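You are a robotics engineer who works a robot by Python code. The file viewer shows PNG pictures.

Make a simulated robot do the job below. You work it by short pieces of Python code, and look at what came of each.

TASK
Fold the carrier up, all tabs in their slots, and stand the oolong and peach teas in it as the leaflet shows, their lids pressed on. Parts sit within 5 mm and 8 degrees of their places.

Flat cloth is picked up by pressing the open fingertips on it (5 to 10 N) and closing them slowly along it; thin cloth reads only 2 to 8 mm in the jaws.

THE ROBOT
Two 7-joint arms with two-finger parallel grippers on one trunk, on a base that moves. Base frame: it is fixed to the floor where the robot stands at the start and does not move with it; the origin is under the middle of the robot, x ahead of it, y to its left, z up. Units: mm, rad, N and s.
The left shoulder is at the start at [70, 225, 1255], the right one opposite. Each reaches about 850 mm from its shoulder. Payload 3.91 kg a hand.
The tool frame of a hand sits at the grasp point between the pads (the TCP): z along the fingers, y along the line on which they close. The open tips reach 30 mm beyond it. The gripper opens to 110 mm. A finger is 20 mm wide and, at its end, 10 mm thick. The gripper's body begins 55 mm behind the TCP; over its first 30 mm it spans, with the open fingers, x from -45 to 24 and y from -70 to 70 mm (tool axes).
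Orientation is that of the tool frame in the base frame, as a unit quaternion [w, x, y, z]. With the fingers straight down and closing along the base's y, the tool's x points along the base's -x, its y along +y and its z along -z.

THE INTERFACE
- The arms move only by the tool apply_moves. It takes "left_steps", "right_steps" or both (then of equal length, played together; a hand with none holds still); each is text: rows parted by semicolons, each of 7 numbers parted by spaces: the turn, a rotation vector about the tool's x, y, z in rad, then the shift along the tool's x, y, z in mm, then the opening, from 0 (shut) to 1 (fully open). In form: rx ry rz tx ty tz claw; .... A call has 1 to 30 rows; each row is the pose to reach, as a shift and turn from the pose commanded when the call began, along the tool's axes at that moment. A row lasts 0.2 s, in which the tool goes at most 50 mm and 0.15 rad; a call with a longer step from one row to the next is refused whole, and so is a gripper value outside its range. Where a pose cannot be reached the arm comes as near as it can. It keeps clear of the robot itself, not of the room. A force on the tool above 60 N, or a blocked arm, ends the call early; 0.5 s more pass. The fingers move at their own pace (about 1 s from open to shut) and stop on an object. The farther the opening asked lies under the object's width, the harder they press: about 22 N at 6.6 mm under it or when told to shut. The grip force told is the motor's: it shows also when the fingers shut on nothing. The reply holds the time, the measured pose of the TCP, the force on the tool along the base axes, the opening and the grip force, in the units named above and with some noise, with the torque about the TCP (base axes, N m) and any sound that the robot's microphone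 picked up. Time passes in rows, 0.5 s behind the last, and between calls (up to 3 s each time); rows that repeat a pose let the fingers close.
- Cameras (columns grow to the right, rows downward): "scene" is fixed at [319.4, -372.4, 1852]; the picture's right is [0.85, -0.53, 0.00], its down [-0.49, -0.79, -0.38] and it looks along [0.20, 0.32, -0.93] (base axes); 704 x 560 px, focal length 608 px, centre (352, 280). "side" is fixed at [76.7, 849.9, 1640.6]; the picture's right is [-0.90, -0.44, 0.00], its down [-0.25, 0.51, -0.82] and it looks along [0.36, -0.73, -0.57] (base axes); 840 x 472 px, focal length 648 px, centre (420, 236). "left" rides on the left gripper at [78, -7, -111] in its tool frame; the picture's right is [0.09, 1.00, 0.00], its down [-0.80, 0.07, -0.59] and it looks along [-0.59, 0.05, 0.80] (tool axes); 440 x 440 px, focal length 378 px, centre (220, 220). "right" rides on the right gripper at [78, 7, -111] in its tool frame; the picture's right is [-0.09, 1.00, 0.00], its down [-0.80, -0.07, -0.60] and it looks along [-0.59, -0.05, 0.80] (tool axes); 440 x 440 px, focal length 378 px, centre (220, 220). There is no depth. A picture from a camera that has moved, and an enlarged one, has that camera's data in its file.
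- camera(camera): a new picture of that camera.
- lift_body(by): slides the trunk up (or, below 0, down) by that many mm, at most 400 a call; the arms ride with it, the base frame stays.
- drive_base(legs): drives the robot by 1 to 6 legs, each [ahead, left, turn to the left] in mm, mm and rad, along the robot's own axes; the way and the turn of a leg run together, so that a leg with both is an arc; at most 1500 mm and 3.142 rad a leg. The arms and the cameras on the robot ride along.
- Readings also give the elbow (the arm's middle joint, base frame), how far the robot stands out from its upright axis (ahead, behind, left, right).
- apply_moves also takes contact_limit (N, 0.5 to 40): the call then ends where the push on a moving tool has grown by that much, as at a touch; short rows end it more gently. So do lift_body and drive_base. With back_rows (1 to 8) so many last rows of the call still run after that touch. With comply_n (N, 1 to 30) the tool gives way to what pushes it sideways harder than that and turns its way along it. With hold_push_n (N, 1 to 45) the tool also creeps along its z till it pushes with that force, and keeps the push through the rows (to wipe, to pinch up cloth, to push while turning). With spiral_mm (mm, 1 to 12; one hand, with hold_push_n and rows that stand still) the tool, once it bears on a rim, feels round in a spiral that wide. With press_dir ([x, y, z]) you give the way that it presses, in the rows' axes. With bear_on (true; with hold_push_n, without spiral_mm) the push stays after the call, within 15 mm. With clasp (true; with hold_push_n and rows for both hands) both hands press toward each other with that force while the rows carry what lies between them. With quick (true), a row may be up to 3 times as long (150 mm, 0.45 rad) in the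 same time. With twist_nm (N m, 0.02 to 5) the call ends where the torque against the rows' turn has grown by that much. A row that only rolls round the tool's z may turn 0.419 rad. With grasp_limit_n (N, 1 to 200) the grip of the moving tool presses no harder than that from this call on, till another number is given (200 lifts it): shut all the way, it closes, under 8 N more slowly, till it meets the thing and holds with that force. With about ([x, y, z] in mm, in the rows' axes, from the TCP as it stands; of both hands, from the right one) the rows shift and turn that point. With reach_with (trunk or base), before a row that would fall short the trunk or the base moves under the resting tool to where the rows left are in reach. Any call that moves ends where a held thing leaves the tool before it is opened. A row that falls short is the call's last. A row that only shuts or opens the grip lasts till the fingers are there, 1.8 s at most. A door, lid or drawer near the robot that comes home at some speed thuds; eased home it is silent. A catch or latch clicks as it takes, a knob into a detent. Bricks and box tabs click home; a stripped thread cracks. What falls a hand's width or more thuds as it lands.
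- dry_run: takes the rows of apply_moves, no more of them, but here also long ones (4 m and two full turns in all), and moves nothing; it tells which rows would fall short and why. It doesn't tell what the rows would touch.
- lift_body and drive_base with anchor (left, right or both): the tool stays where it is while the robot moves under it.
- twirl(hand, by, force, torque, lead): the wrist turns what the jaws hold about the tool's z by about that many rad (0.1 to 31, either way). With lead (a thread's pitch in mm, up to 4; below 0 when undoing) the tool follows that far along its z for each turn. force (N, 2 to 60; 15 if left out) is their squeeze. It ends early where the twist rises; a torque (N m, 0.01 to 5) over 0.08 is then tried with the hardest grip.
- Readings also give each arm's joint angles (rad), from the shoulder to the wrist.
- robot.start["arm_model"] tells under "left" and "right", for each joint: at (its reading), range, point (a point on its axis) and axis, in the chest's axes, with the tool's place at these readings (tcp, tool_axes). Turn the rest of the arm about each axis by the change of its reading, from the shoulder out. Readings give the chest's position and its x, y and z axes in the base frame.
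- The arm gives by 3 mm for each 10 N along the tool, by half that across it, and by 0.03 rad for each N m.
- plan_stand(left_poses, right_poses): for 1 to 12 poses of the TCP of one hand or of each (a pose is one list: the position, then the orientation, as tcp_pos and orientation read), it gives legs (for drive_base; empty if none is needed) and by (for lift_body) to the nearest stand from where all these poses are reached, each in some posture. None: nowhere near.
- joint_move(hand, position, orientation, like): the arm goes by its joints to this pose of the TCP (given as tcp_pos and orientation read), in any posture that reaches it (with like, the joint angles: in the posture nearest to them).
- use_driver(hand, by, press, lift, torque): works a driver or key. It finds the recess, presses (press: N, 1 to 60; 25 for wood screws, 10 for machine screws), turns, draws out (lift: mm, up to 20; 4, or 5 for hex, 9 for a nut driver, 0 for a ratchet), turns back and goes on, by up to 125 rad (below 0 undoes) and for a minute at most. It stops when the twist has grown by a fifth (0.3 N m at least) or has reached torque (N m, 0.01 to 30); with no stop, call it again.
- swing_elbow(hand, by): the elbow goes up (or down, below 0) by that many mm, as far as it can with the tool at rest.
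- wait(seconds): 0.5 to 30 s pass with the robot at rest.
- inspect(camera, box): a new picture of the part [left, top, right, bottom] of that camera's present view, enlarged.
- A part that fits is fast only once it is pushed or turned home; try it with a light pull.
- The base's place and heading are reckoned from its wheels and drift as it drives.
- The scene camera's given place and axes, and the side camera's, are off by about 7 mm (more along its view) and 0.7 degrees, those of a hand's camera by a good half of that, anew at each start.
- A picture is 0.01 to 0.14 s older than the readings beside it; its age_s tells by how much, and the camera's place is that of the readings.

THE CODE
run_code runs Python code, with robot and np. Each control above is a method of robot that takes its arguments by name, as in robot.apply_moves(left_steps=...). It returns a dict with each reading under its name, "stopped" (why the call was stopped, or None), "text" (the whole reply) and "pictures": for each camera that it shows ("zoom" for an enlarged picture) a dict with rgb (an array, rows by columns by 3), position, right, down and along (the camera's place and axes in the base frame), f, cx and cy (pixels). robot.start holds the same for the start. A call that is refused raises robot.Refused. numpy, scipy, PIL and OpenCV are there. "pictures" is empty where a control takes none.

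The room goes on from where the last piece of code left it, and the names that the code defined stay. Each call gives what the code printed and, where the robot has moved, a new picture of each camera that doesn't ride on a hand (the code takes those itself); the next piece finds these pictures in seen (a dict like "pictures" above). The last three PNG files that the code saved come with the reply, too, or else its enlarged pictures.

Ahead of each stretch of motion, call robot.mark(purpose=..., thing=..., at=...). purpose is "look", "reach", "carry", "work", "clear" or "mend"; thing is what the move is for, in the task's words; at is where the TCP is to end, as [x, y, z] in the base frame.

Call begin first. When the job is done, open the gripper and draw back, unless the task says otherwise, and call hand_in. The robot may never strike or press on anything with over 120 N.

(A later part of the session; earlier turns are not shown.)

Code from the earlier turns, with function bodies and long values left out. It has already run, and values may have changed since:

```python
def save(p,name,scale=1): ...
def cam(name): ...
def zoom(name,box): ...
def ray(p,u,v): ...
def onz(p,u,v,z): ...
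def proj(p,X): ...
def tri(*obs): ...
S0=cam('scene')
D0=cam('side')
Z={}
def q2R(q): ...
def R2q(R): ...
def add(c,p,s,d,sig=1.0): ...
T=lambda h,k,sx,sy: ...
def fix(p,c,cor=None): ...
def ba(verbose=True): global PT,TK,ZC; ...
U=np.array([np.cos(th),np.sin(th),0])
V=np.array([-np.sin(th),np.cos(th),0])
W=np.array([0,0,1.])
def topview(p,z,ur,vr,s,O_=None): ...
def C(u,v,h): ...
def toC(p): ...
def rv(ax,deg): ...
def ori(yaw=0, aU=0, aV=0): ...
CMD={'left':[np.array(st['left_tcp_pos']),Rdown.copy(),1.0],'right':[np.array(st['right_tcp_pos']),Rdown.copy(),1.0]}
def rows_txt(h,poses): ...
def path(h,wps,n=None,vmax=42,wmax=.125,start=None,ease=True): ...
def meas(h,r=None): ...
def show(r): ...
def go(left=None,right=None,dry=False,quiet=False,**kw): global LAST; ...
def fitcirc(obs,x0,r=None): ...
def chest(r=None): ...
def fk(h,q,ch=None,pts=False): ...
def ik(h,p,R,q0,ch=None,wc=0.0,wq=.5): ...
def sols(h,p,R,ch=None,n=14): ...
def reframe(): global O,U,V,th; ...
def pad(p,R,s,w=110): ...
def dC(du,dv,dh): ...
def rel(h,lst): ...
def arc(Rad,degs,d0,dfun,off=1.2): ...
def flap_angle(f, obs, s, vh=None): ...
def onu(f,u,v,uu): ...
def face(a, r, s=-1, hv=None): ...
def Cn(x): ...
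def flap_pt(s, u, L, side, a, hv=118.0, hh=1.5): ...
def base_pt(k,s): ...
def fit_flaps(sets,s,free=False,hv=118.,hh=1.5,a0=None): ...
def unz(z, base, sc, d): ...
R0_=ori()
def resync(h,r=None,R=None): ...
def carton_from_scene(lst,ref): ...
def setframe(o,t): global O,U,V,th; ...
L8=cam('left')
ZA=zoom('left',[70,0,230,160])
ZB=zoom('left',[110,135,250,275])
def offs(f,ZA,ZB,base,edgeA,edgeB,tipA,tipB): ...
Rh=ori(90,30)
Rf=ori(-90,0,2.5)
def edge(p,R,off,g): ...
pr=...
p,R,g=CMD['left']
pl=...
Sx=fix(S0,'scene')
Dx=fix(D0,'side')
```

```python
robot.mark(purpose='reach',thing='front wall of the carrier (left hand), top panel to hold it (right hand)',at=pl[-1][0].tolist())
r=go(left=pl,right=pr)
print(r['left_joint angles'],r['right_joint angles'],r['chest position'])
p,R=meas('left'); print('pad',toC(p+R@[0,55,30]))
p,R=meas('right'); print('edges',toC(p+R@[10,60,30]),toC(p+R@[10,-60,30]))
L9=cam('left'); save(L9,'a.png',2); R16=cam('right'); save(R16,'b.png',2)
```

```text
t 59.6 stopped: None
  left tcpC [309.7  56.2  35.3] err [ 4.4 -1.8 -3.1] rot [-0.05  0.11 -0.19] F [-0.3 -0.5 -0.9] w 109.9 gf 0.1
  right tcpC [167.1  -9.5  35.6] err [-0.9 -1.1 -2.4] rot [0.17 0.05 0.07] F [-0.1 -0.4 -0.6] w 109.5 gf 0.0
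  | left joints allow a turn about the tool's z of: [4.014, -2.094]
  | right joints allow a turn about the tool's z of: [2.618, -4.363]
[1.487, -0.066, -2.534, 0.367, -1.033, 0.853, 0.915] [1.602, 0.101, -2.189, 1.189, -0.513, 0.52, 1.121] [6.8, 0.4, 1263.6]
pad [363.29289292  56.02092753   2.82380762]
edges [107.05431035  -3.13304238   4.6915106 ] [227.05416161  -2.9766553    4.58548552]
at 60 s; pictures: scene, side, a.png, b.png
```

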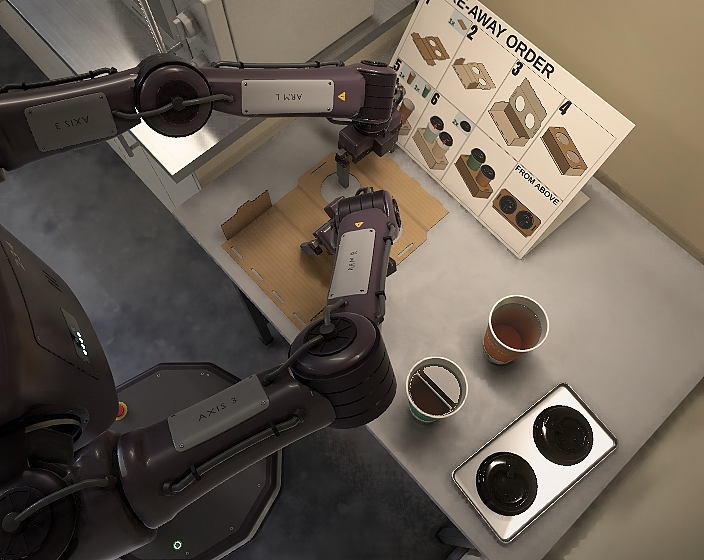

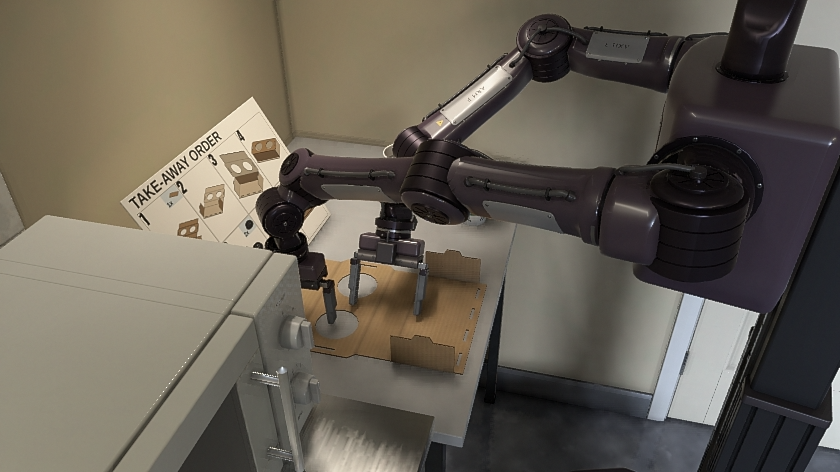

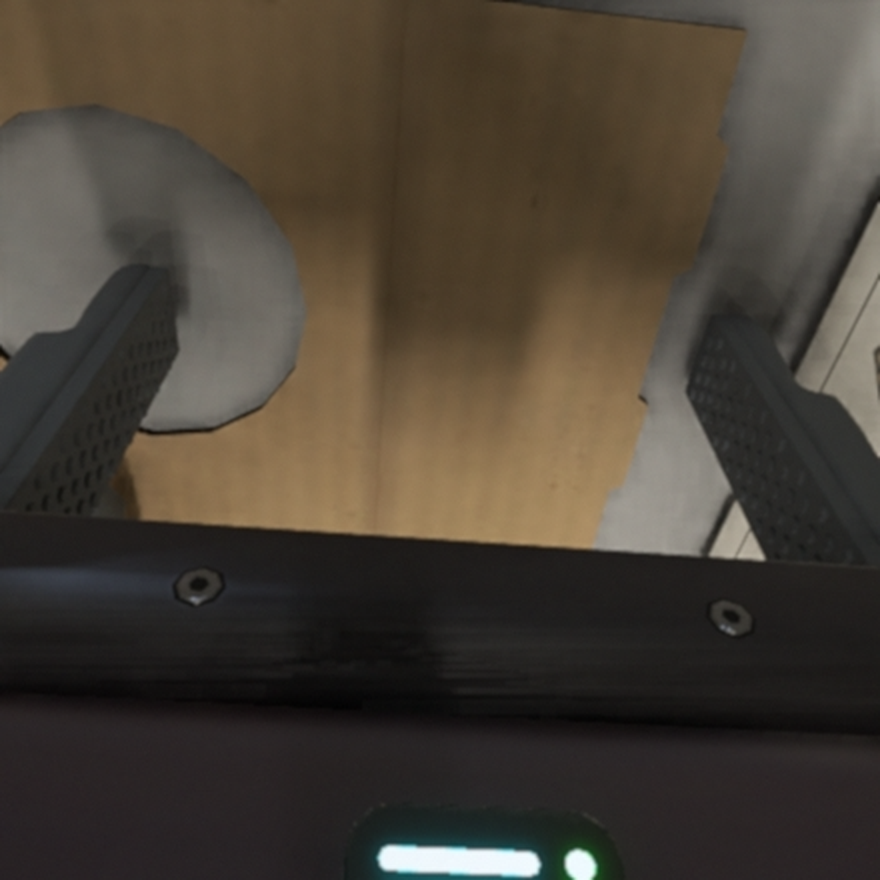

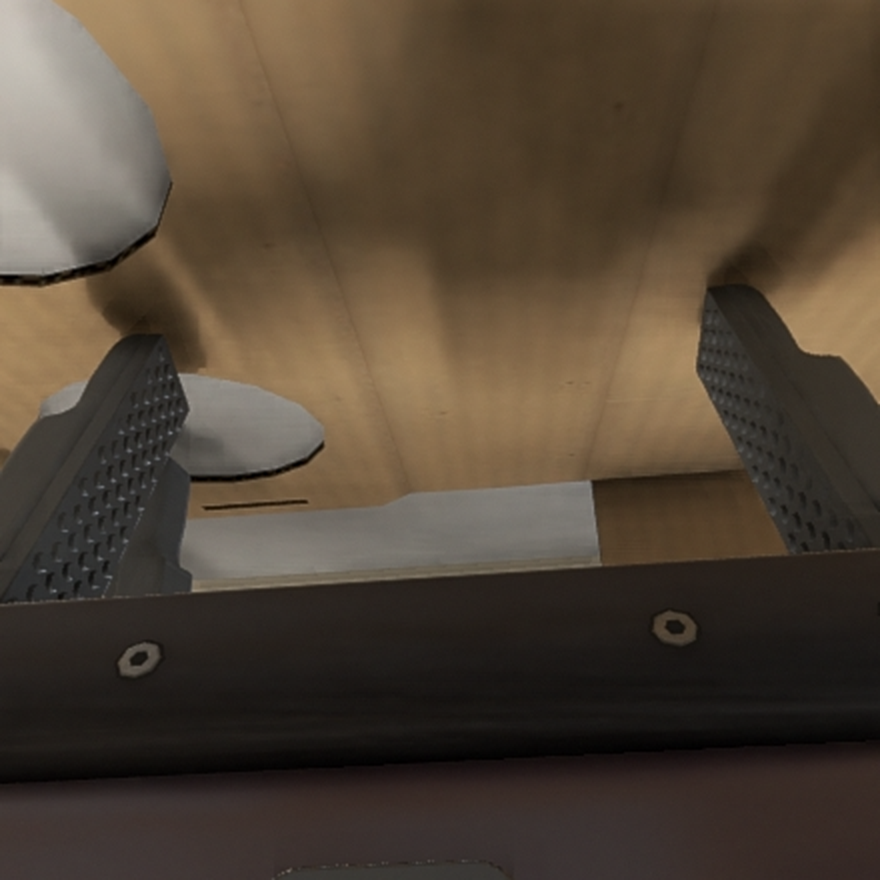

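```python
robot.mark(purpose='work',thing='top panel, hold it down',at=(CMD['right'][0]+dC(0,0,-5)).tolist())
r=go(right=[tuple(CMD['right'])]*4,hold_push_n=32,bear_on=True,press_dir=(Rh.T@-W).tolist()); resync('right',R=Rh)
p,R=meas('right'); print('edges',toC(p+R@[10,60,30]),toC(p+R@[10,-60,30]))
p,R=meas('left'); print('pad',toC(p+R@[0,55,30]))
L10=cam('left'); save(L10,'a.png',2)
f=fix(L9,'left')
for k,(u,v) in dict(farL=(745,29),t4root=(672,281),t3root=(640,397),t3tip=(648,403),crease=(407,3),crease2=(375,530),leaf=(795,372),leaf2=(878,200),padc=(712,315),padd=(686,390)).items(): print(k,toC(onz(f,(u+.5)/2,(v+.5)/2,852.7)).round(1))
```

```text
t 60.8 stopped: None
  left tcpC [304.7  54.5  38.1] err [-0.6 -3.5 -0.3] rot [-0.05  0.11 -0.03] F [0.2 0.4 0.4] w 109.9 gf 0.0
  right tcpC [166.6 -10.7  33.5] err [0. 0. 0.] rot [ 1.03 -0.04  0.09] F [-8.4 -3.2 33.4] w 109.5 gf 0.2
  | right joints allow a turn about the tool's z of: [2.793, -4.363]
edges [106.63207577  -3.90716298   2.59459714] [226.63191027  -3.72855535   2.6830229 ]
pad [358.32415826  54.48661402   5.62410547]
farL [355.2 117.6   2.7]
t4root [355.6  71.4   2.7]
t3root [356.1  42.8   2.7]
t3tip [358.3  41.5   2.7]
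crease [297.7 115.9   2.7]
crease2 [297.6  -6.4   2.7]
leaf [388.2  53.3   2.7]
leaf2 [389.7  92.    2.7]
padc [366.   64.8   2.7]
padd [365.9  45.9   2.7]
at 61 s; pictures: scene, side, a.png
```

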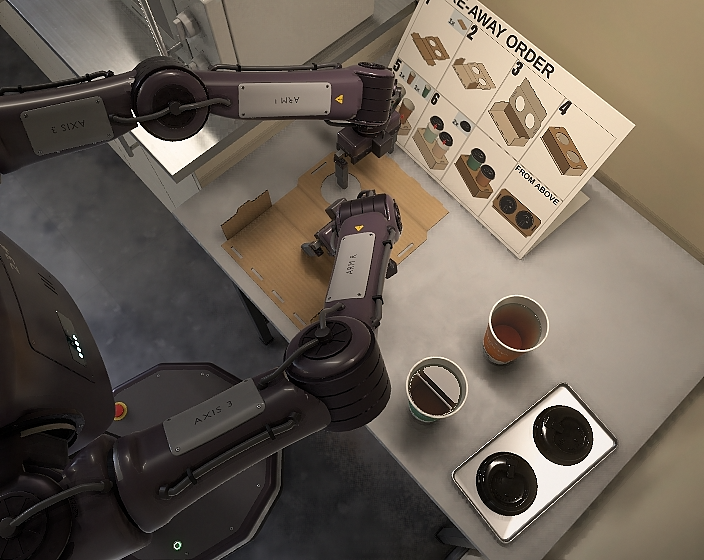

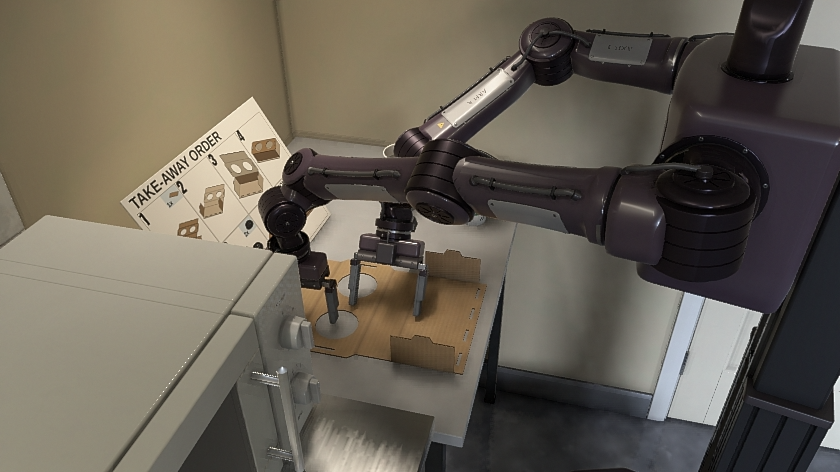

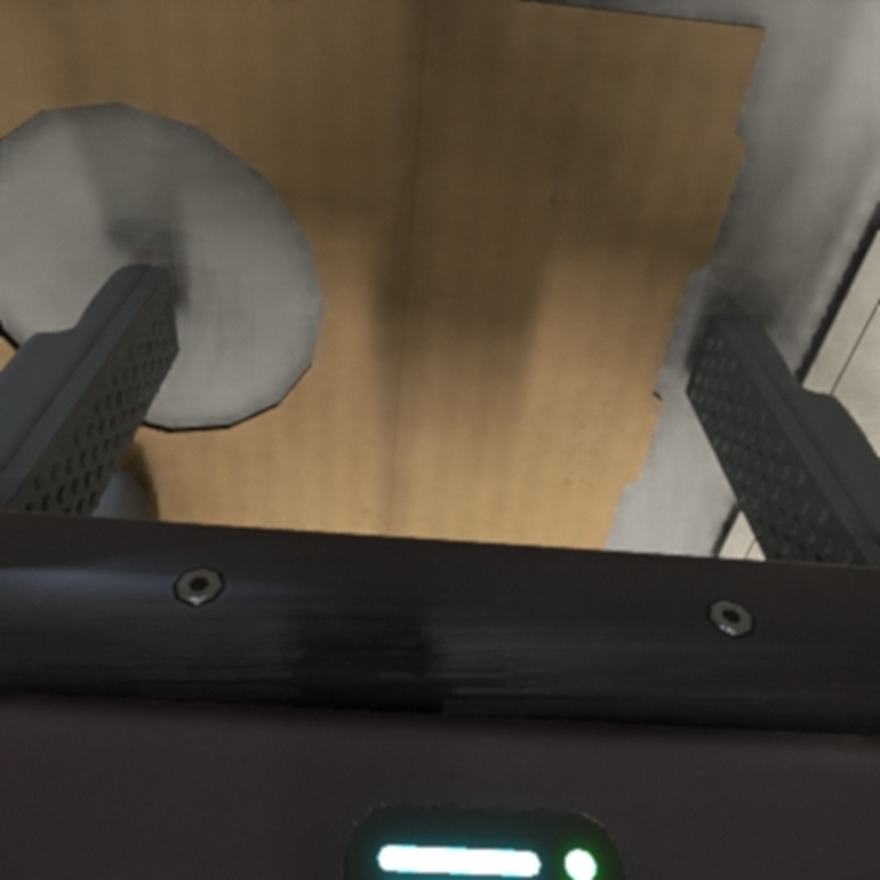

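```python
robot.mark(purpose='reach',thing='front wall of the carrier',at=(CMD['left'][0]+dC(0,3,-5.5)).tolist())
r=go(left=rel('left',[(.3,2,-2.5),(.3,3,-4),(0,3,-4.7),(0,3,-5.3),(0,3,-5.9),(0,3,-6.5),(0,3,-7.1)]),contact_limit=3)
p,R=meas('left'); print('pad',toC(p+R@[0,55,30]))
L10=cam('left'); save(L10,'a.png',2)
```

```text
t 63.5 stopped: stopped in row 7 (left hand): the force on the tool changed by as much as was asked; the commanded pose now lies on the row's line, as far along as the tool got
  left tcpC [305.8  59.6  32.8] err [0. 0. 0.] rot [ 0.02  0.02 -0.03] F [ 0.1 -0.2  0.7] w 109.9 gf 0.1
  right tcpC [166.7 -10.7  33.5] err [-1.2 -2.8  8.9] rot [ 1.03 -0.04  0.09] F [-7.6 -3.5 32.6] w 109.5 gf 0.0
  | left joints allow a turn about the tool's z of: [4.014, -2.094]
  | stopped in row 7 (left hand): the force on the tool changed by as much as was asked; the commanded pose now lies on the row's line, as far along as the tool got
pad [359.47456571  59.60815352   0.40748605]
at 63 s; pictures: scene, side, a.png
```

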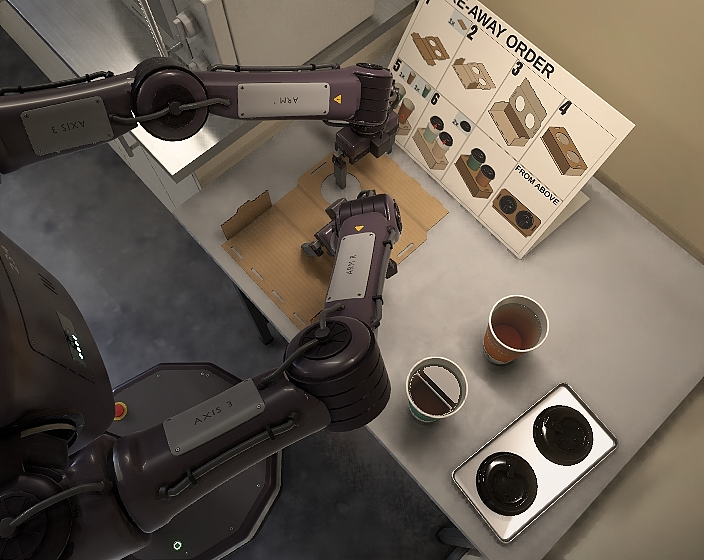

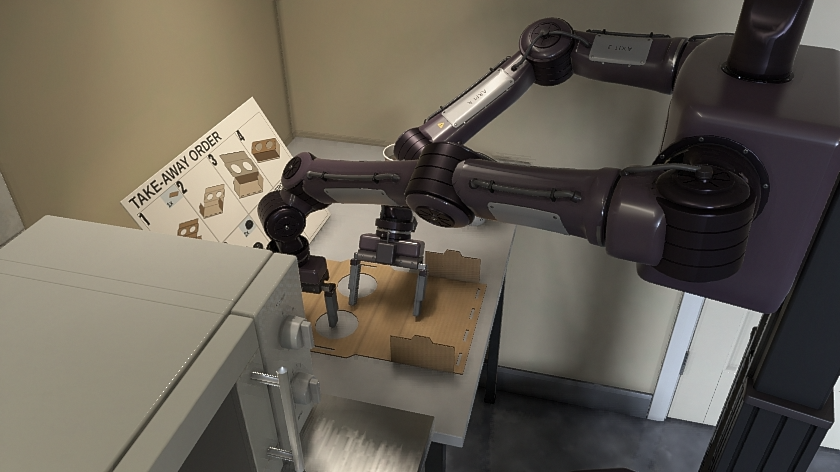

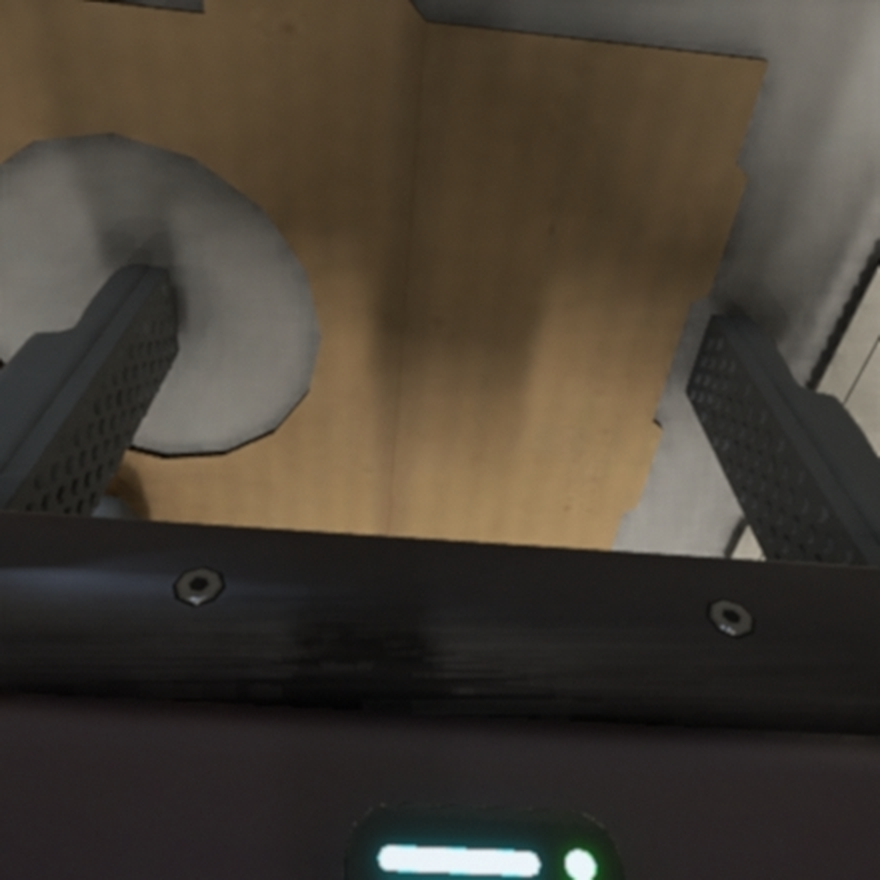

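```python
robot.mark(purpose='work',thing='front wall, set its crease',at=C(240,58,70).tolist())
Rad=58
lst=[(-3,-1.5,0)]+[(-4.5,-1.5,-.2)]*5+[(-4.5-Rad*(1-np.cos(np.radians(a))),-1.5,Rad*np.sin(np.radians(a))) for a in(1,3,6,10,14,18)]
r=go(left=rel('left',lst),hold_push_n=15,press_dir=(CMD['left'][1].T@-U).tolist())
p,R=meas('left'); pc=toC(p+R@[0,55,30]); print('pad',pc); resync('left',R=Rf)
save(cam('left'),'a.png',2)
if np.array(r['left_wrist_force'])@U>8:
    a0=np.radians(18)
    lst=[(-Rad*(np.cos(a0)-np.cos(np.radians(a))),0,Rad*(np.sin(np.radians(a))-np.sin(a0))) for a in(22,28,35,42,50,58,65)]
    d=-U*np.cos(np.radians(40))-W*np.sin(np.radians(40))
    r=go(left=rel('left',lst),hold_push_n=15,press_dir=(CMD['left'][1].T@d).tolist()); resync('left',R=Rf)
    p,R=meas('left'); print('pad',toC(p+R@[0,55,30]))
    L11=cam('left'); save(L11,'b.png',2)
```

```text
t 66.4 stopped: None
  left tcpC [294.9  59.8  52.5] err [0. 0. 0.] rot [ 0.07 -1.12 -0.03] F [12.5 -0.9 -0.1] w 110.0 gf 0.6
  right tcpC [166.4 -10.6  33.5] err [-1.4 -2.7  8.9] rot [ 0.86 -0.04  0.16] F [-9.5 -3.6 32.5] w 109.5 gf 0.0
  | left joints allow a turn about the tool's z of: [4.014, -2.443]
pad [349.2090912   59.84022198  21.18559421]
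t 68.2 stopped: None
  left tcpC [245.9  60.4  75.3] err [0. 0. 0.] rot [ 0.   -0.14 -0.19] F [-0.3 -0.4  0. ] w 109.8 gf 0.0
  right tcpC [166.4 -10.6  33.5] err [-1.4 -2.7  8.9] rot [ 0.86 -0.04  0.16] F [-7.4 -3.7 32. ] w 109.5 gf 0.1
  | left joints allow a turn about the tool's z of: [4.189, -2.094]
pad [299.57827298  60.25269519  43.0580504 ]
at 68 s; pictures: scene, side, a.png, b.png
```

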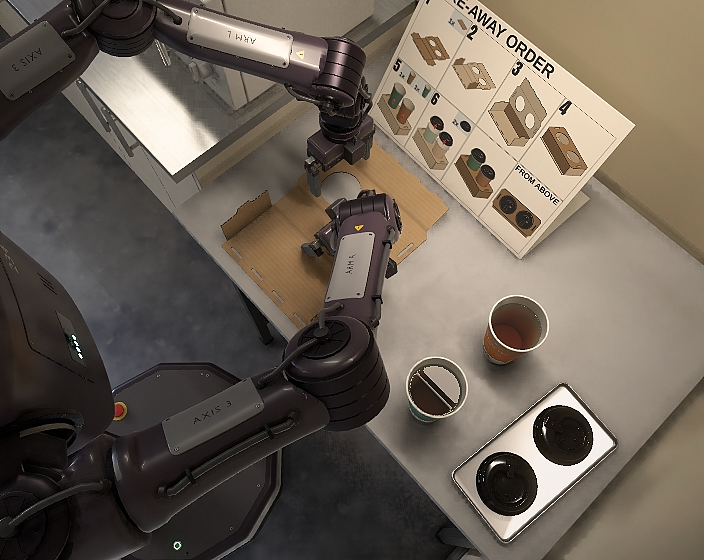

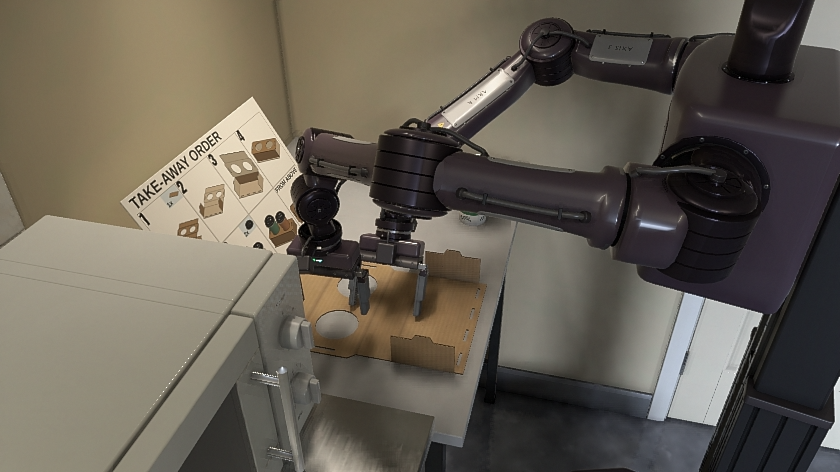

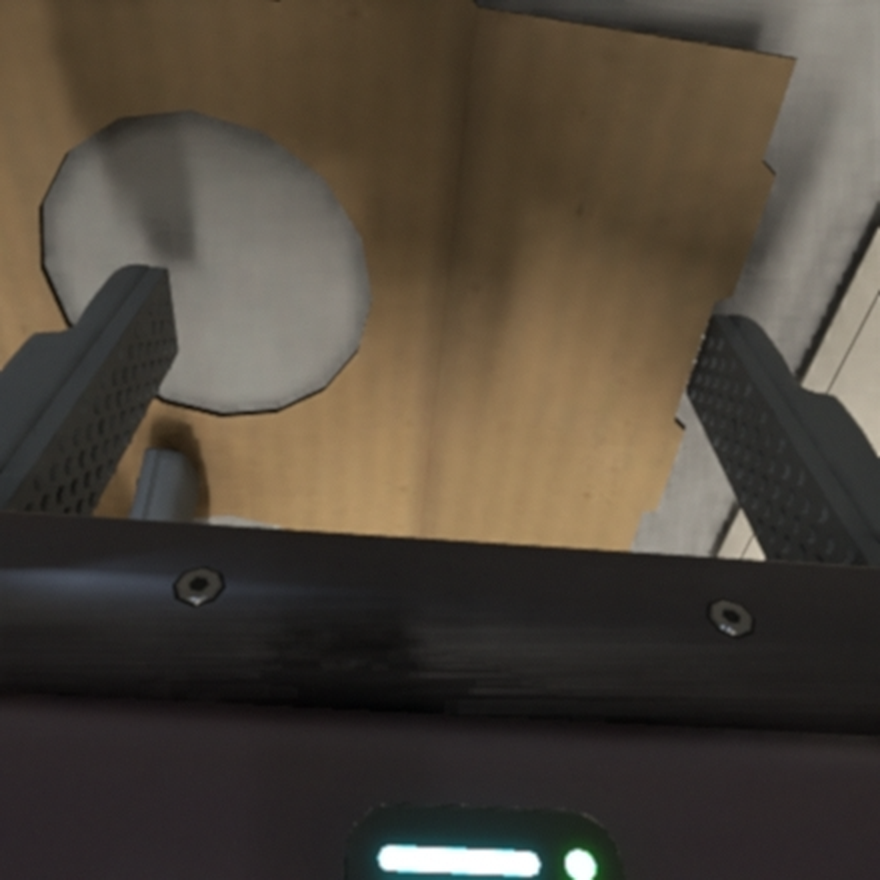

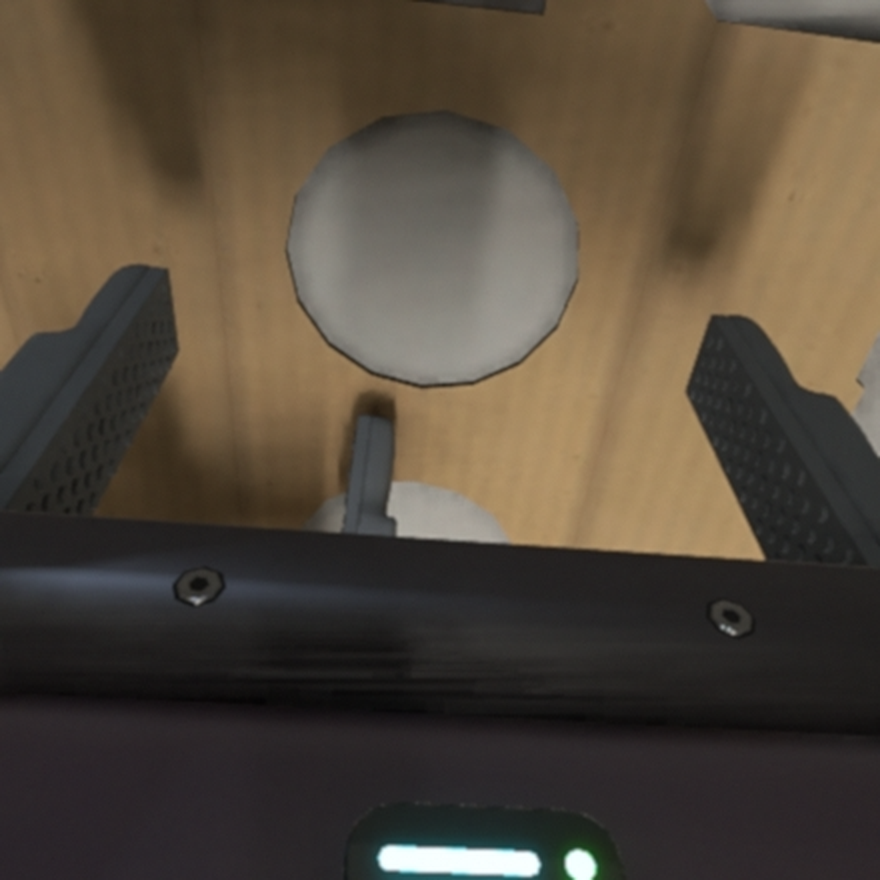

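```python
Z['s3']=zoom('scene',[370,150,470,260]); save(Z['s3'],'a.png',1.4)
Z['d3']=zoom('side',[290,250,400,365]); save(Z['d3'],'b.png',1.4)
def onv(f,u,v,vv):
    o,d=ray(f,u,v); return toC(o+d*((vv-toC(o)[1])/(d@V)))
f=fix(L11,'left'); print(onv(f,857/2,380/2,43),toC(onz(f,718/2,21/2,852.7)))
```

```text
[353.68774538  43.          15.00917992] [296.1176466  118.81211556   2.7       ]
at 68 s; pictures: a.png, b.png
```

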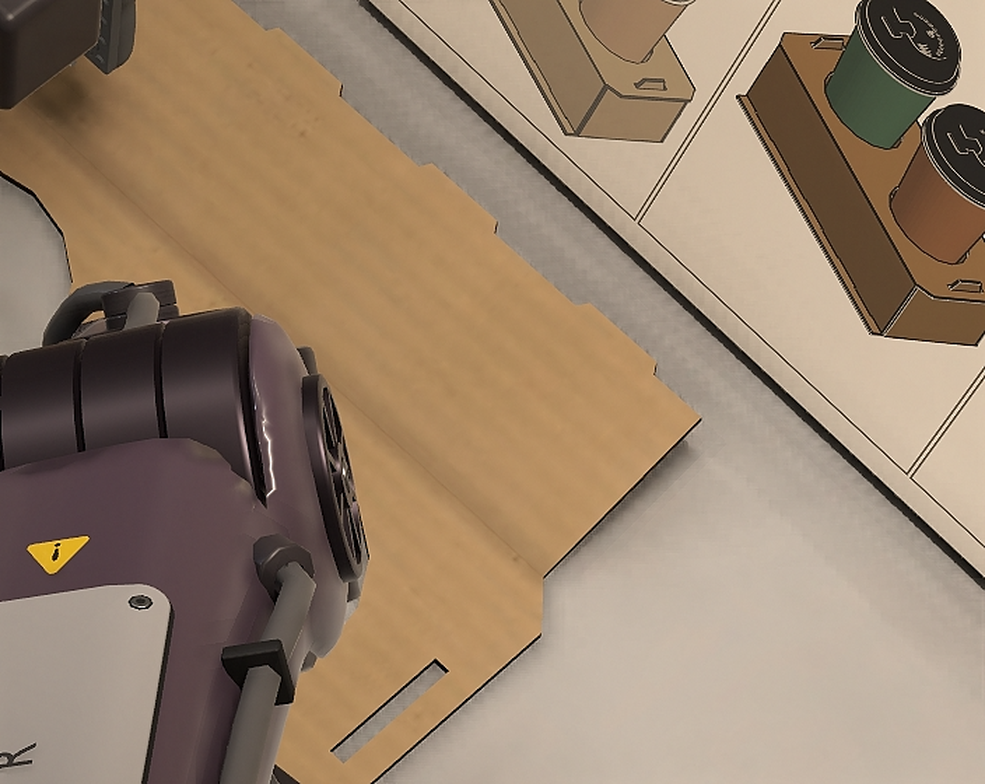

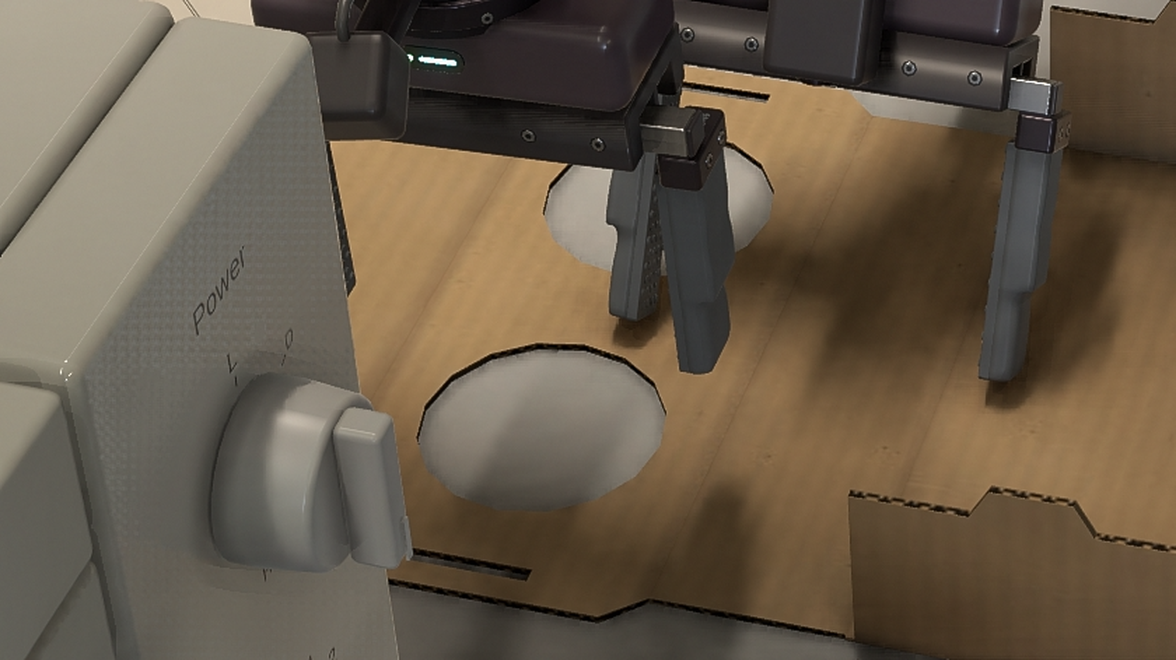

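```python
robot.mark(purpose='mend',thing='front wall, take its edge again',at=pad(C(359,58,2),Rf,1)[0].tolist())
pl=path('left',[pad(C(345,58,32),Rf,1),pad(C(359,58,18),Rf,1)])+[pad(C(359,58,6),Rf,1),pad(C(358.5,58,3),Rf,1)]
r=go(left=pl)
p,R=meas('left'); print('pad',toC(p+R@[0,55,30]))
save(cam('left'),'a.png',2)
```

```text
t 69.5 stopped: None
  left tcpC [304.9  56.6  34.6] err [ 0.  -1.4 -0.8] rot [-0.05  0.11 -0.03] F [-0.4  0.5 -0.1] w 109.8 gf 0.1
  right tcpC [166.4 -10.6  33.5] err [-1.4 -2.7  8.9] rot [ 1.02 -0.02 -0.  ] F [-6.5 -2.9 32.6] w 109.5 gf 0.1
  | left joints allow a turn about the tool's z of: [3.84, -2.094]
pad [358.45399503  56.50481679   2.12410547]
at 70 s; pictures: scene, side, a.png
```

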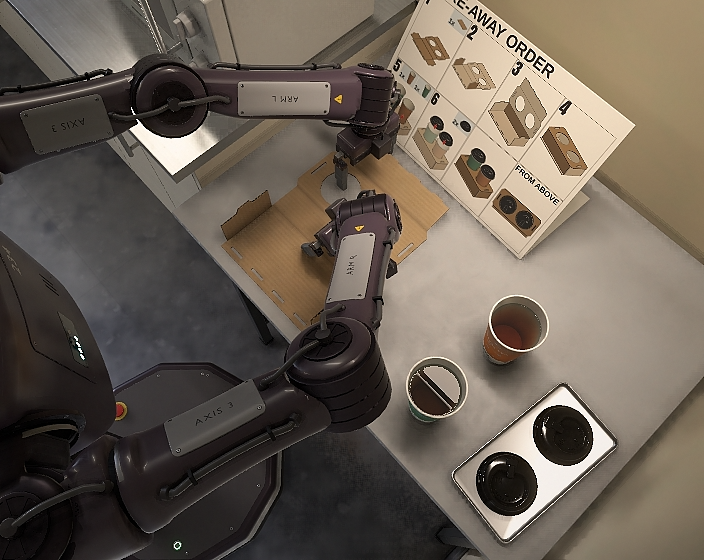

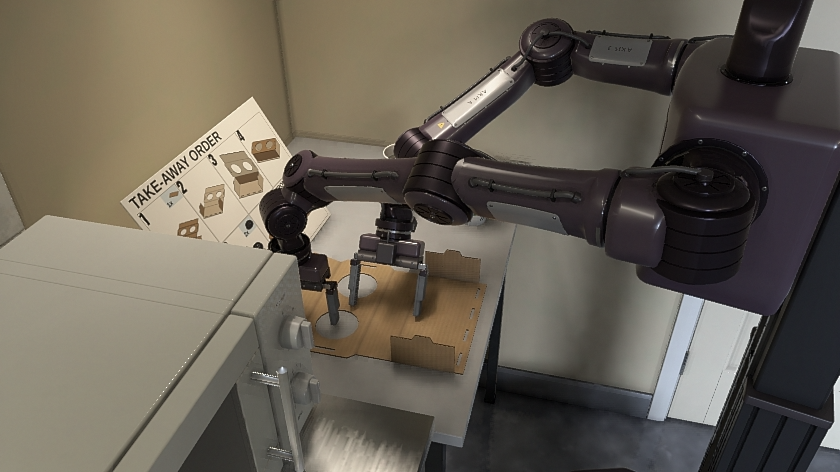

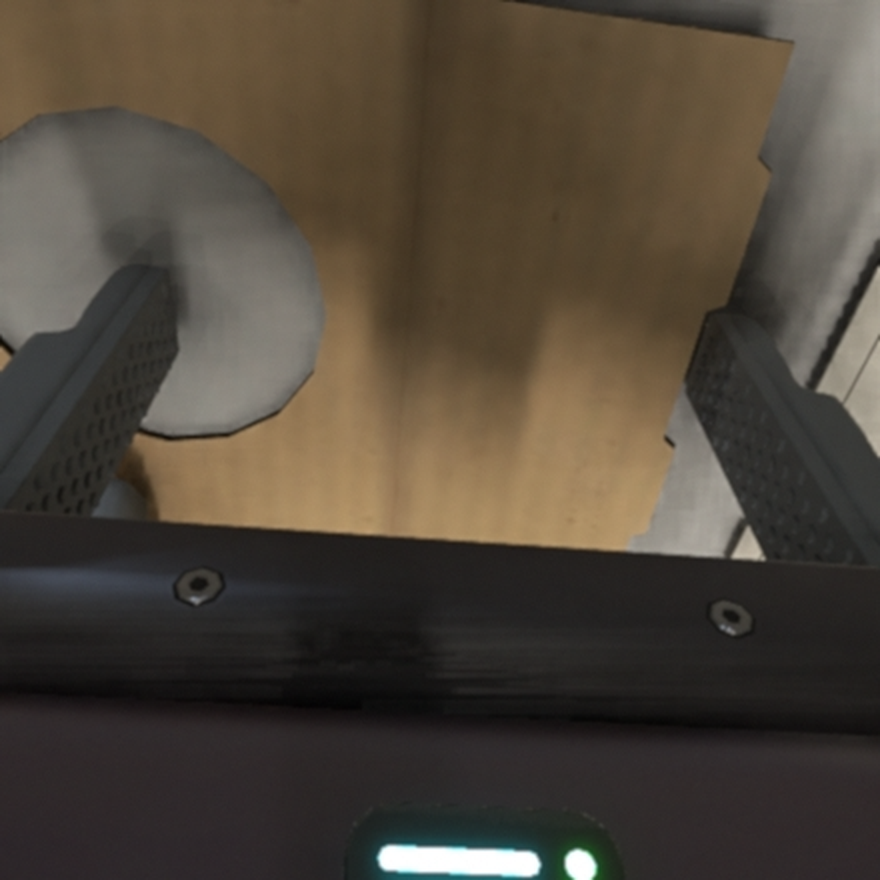

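```python
robot.mark(purpose='work',thing='front wall, set its crease',at=C(240,58,66).tolist())
a0=np.radians(12)
lst=[(-3,1,0),(-4.5,1,0),(-5,1,0)]+[(-5-Rad*(np.cos(a0)-np.cos(np.radians(a))),1,Rad*(np.sin(np.radians(a))-np.sin(a0))) for a in(14,19,26,33,40,47)]
r=go(left=rel('left',lst),hold_push_n=10,press_dir=(CMD['left'][1].T@-U).tolist())
p,R=meas('left'); pc=toC(p+R@[0,55,30]); print('pad',pc); resync('left',R=Rf)
save(cam('left'),'a.png',2)
def wface(a,r,hu=295.5):
    t=np.radians(a); return hu+r*np.cos(t)+1.4*np.sin(t),1.4+r*np.sin(t)-1.4*np.cos(t)
if np.array(r['left_wrist_force'])@U>2 and pc[0]>315:
    p0=CMD['left'][0]; c0=toC(p0)
    rows=[(C(c0[0]-1,58,c0[2]+4),Rf,40/110),(C(c0[0]-2,58,c0[2]+8),Rf,40/110),(C(c0[0]-4,58,76),Rf,40/110)]
    rows+=[pad(C(u,58,h),Rf,1,40) for u,h in[(286,46),wface(115,50),wface(128,50),wface(137,50),wface(140,50)]]
    r=go(left=rows)
    L12=cam('left'); save(L12,'b.png',2)
    r=go(left=[pad(C(u,58,h),Rf,1,40) for u,h in[(272,45),(292,46),(310,46),(316,46)]])
    L13=cam('left'); save(L13,'c.png',2)
```

```text
t 71.8 stopped: None
  left tcpC [278.9  56.8  65.3] err [0. 0. 0.] rot [-0.09 -0.21 -0.19] F [ 2.7 -1.9 -0.7] w 110.3 gf 0.4
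  right tcpC [166.5 -10.6  33.5] err [-1.3 -2.7  8.9] rot [ 1.02 -0.02 -0.  ] F [-7.8 -3.7 32.8] w 109.5 gf 0.0
  | left joints allow a turn about the tool's z of: [4.189, -2.443]
pad [332.68885698  56.5258292   33.12569991]
t 73.9 stopped: None
  left tcpC [241.2  57.9  68.5] err [ 1.8 -0.1  3. ] rot [ 0.12 -0.64  0.13] F [4.4 0.3 2.6] w 41.0 gf 1.9
  right tcpC [166.5 -10.6  33.5] err [-1.3 -2.7  8.9] rot [ 1.01 -0.06  0.16] F [-6.9 -4.6 33. ] w 109.5 gf 0.1
  | left joints allow a turn about the tool's z of: [4.363, -2.094]
t 75.1 stopped: None
  left tcpC [298.6  57.7  77. ] err [ 1.3 -0.3  0.2] rot [ 0.27  0.08 -0.04] F [ 0.2  0.2 -1.7] w 40.3 gf 0.1
  right tcpC [166.5 -10.6  33.5] err [-1.3 -2.7  8.9] rot [ 1.01 -0.06  0.16] F [-7.1 -3.6 31.9] w 109.5 gf 0.0
  | left joints allow a turn about the tool's z of: [4.014, -2.443]
at 75 s; pictures: scene, side, a.png, b.png, c.png
```

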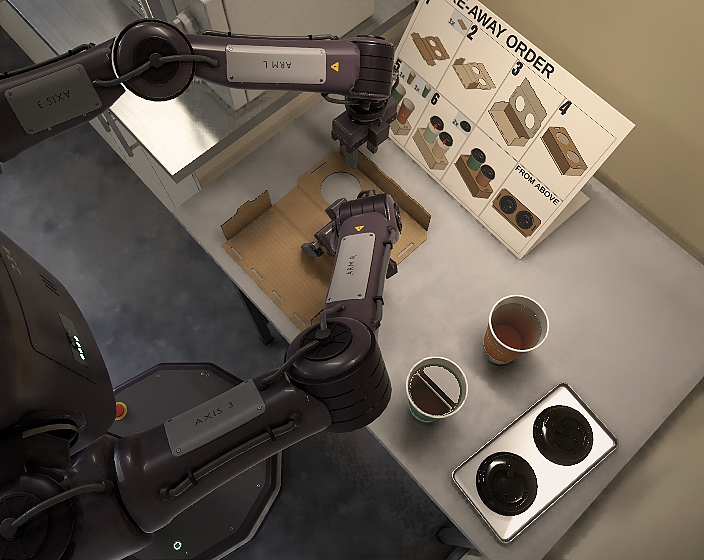

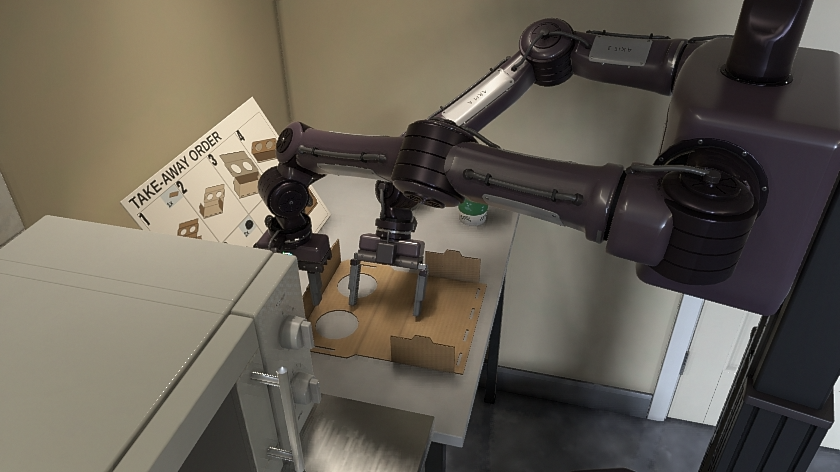

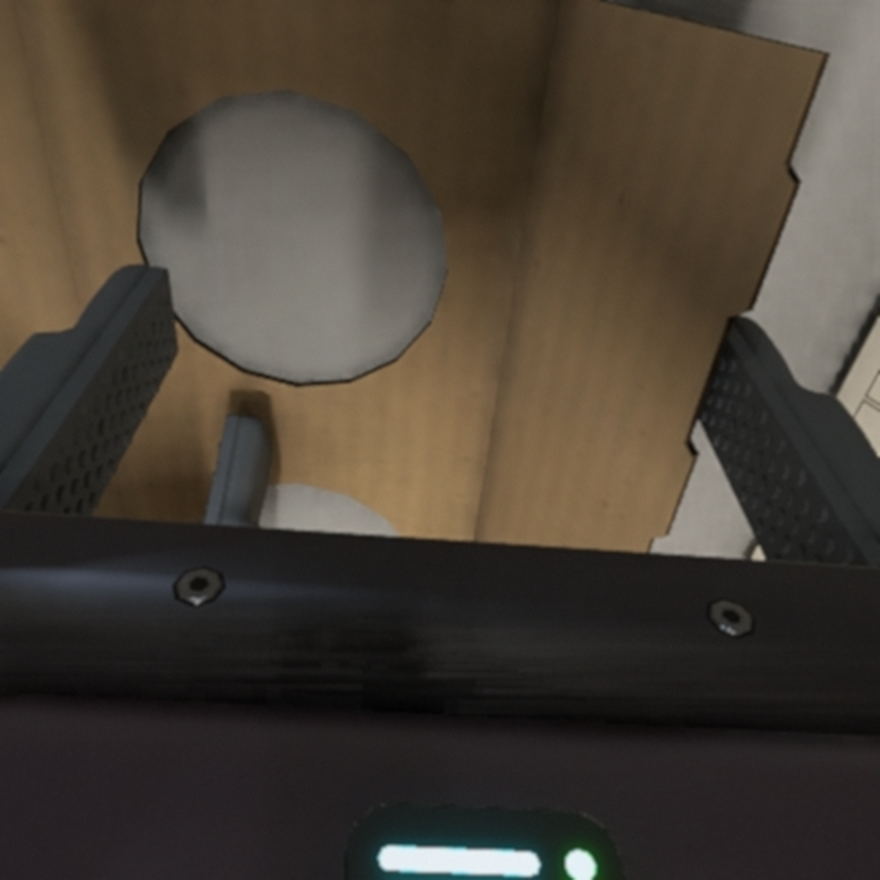

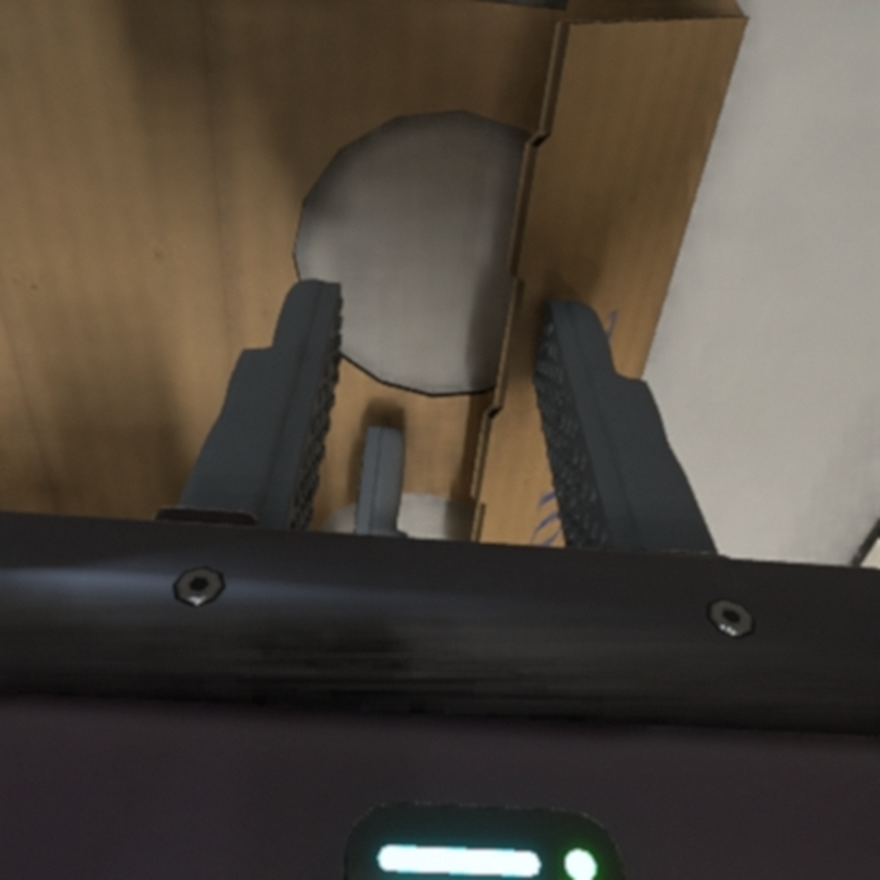

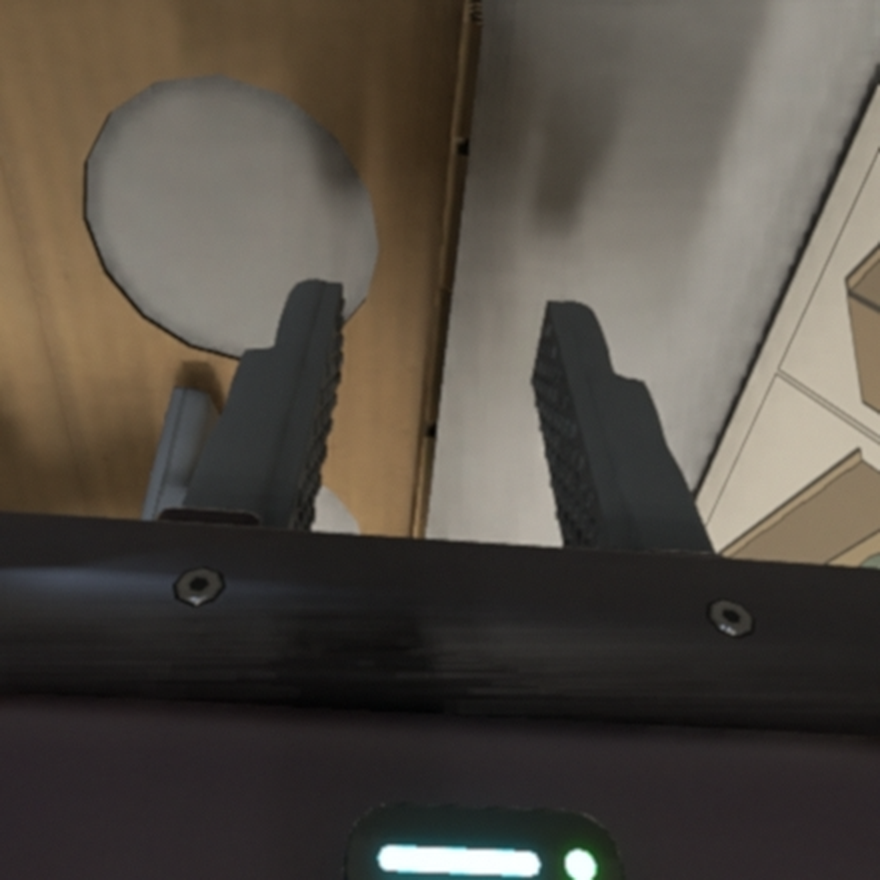

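```python
ZA=zoom('left',[160,0,300,140]); save(ZA,'a.png',2)
ZB=zoom('left',[150,135,290,275]); save(ZB,'b.png',2)
Z['s3']=zoom('scene',[385,180,455,260]); save(Z['s3'],'c.png',1.4)
```

```text
at 75 s; pictures: a.png, b.png, c.png
```

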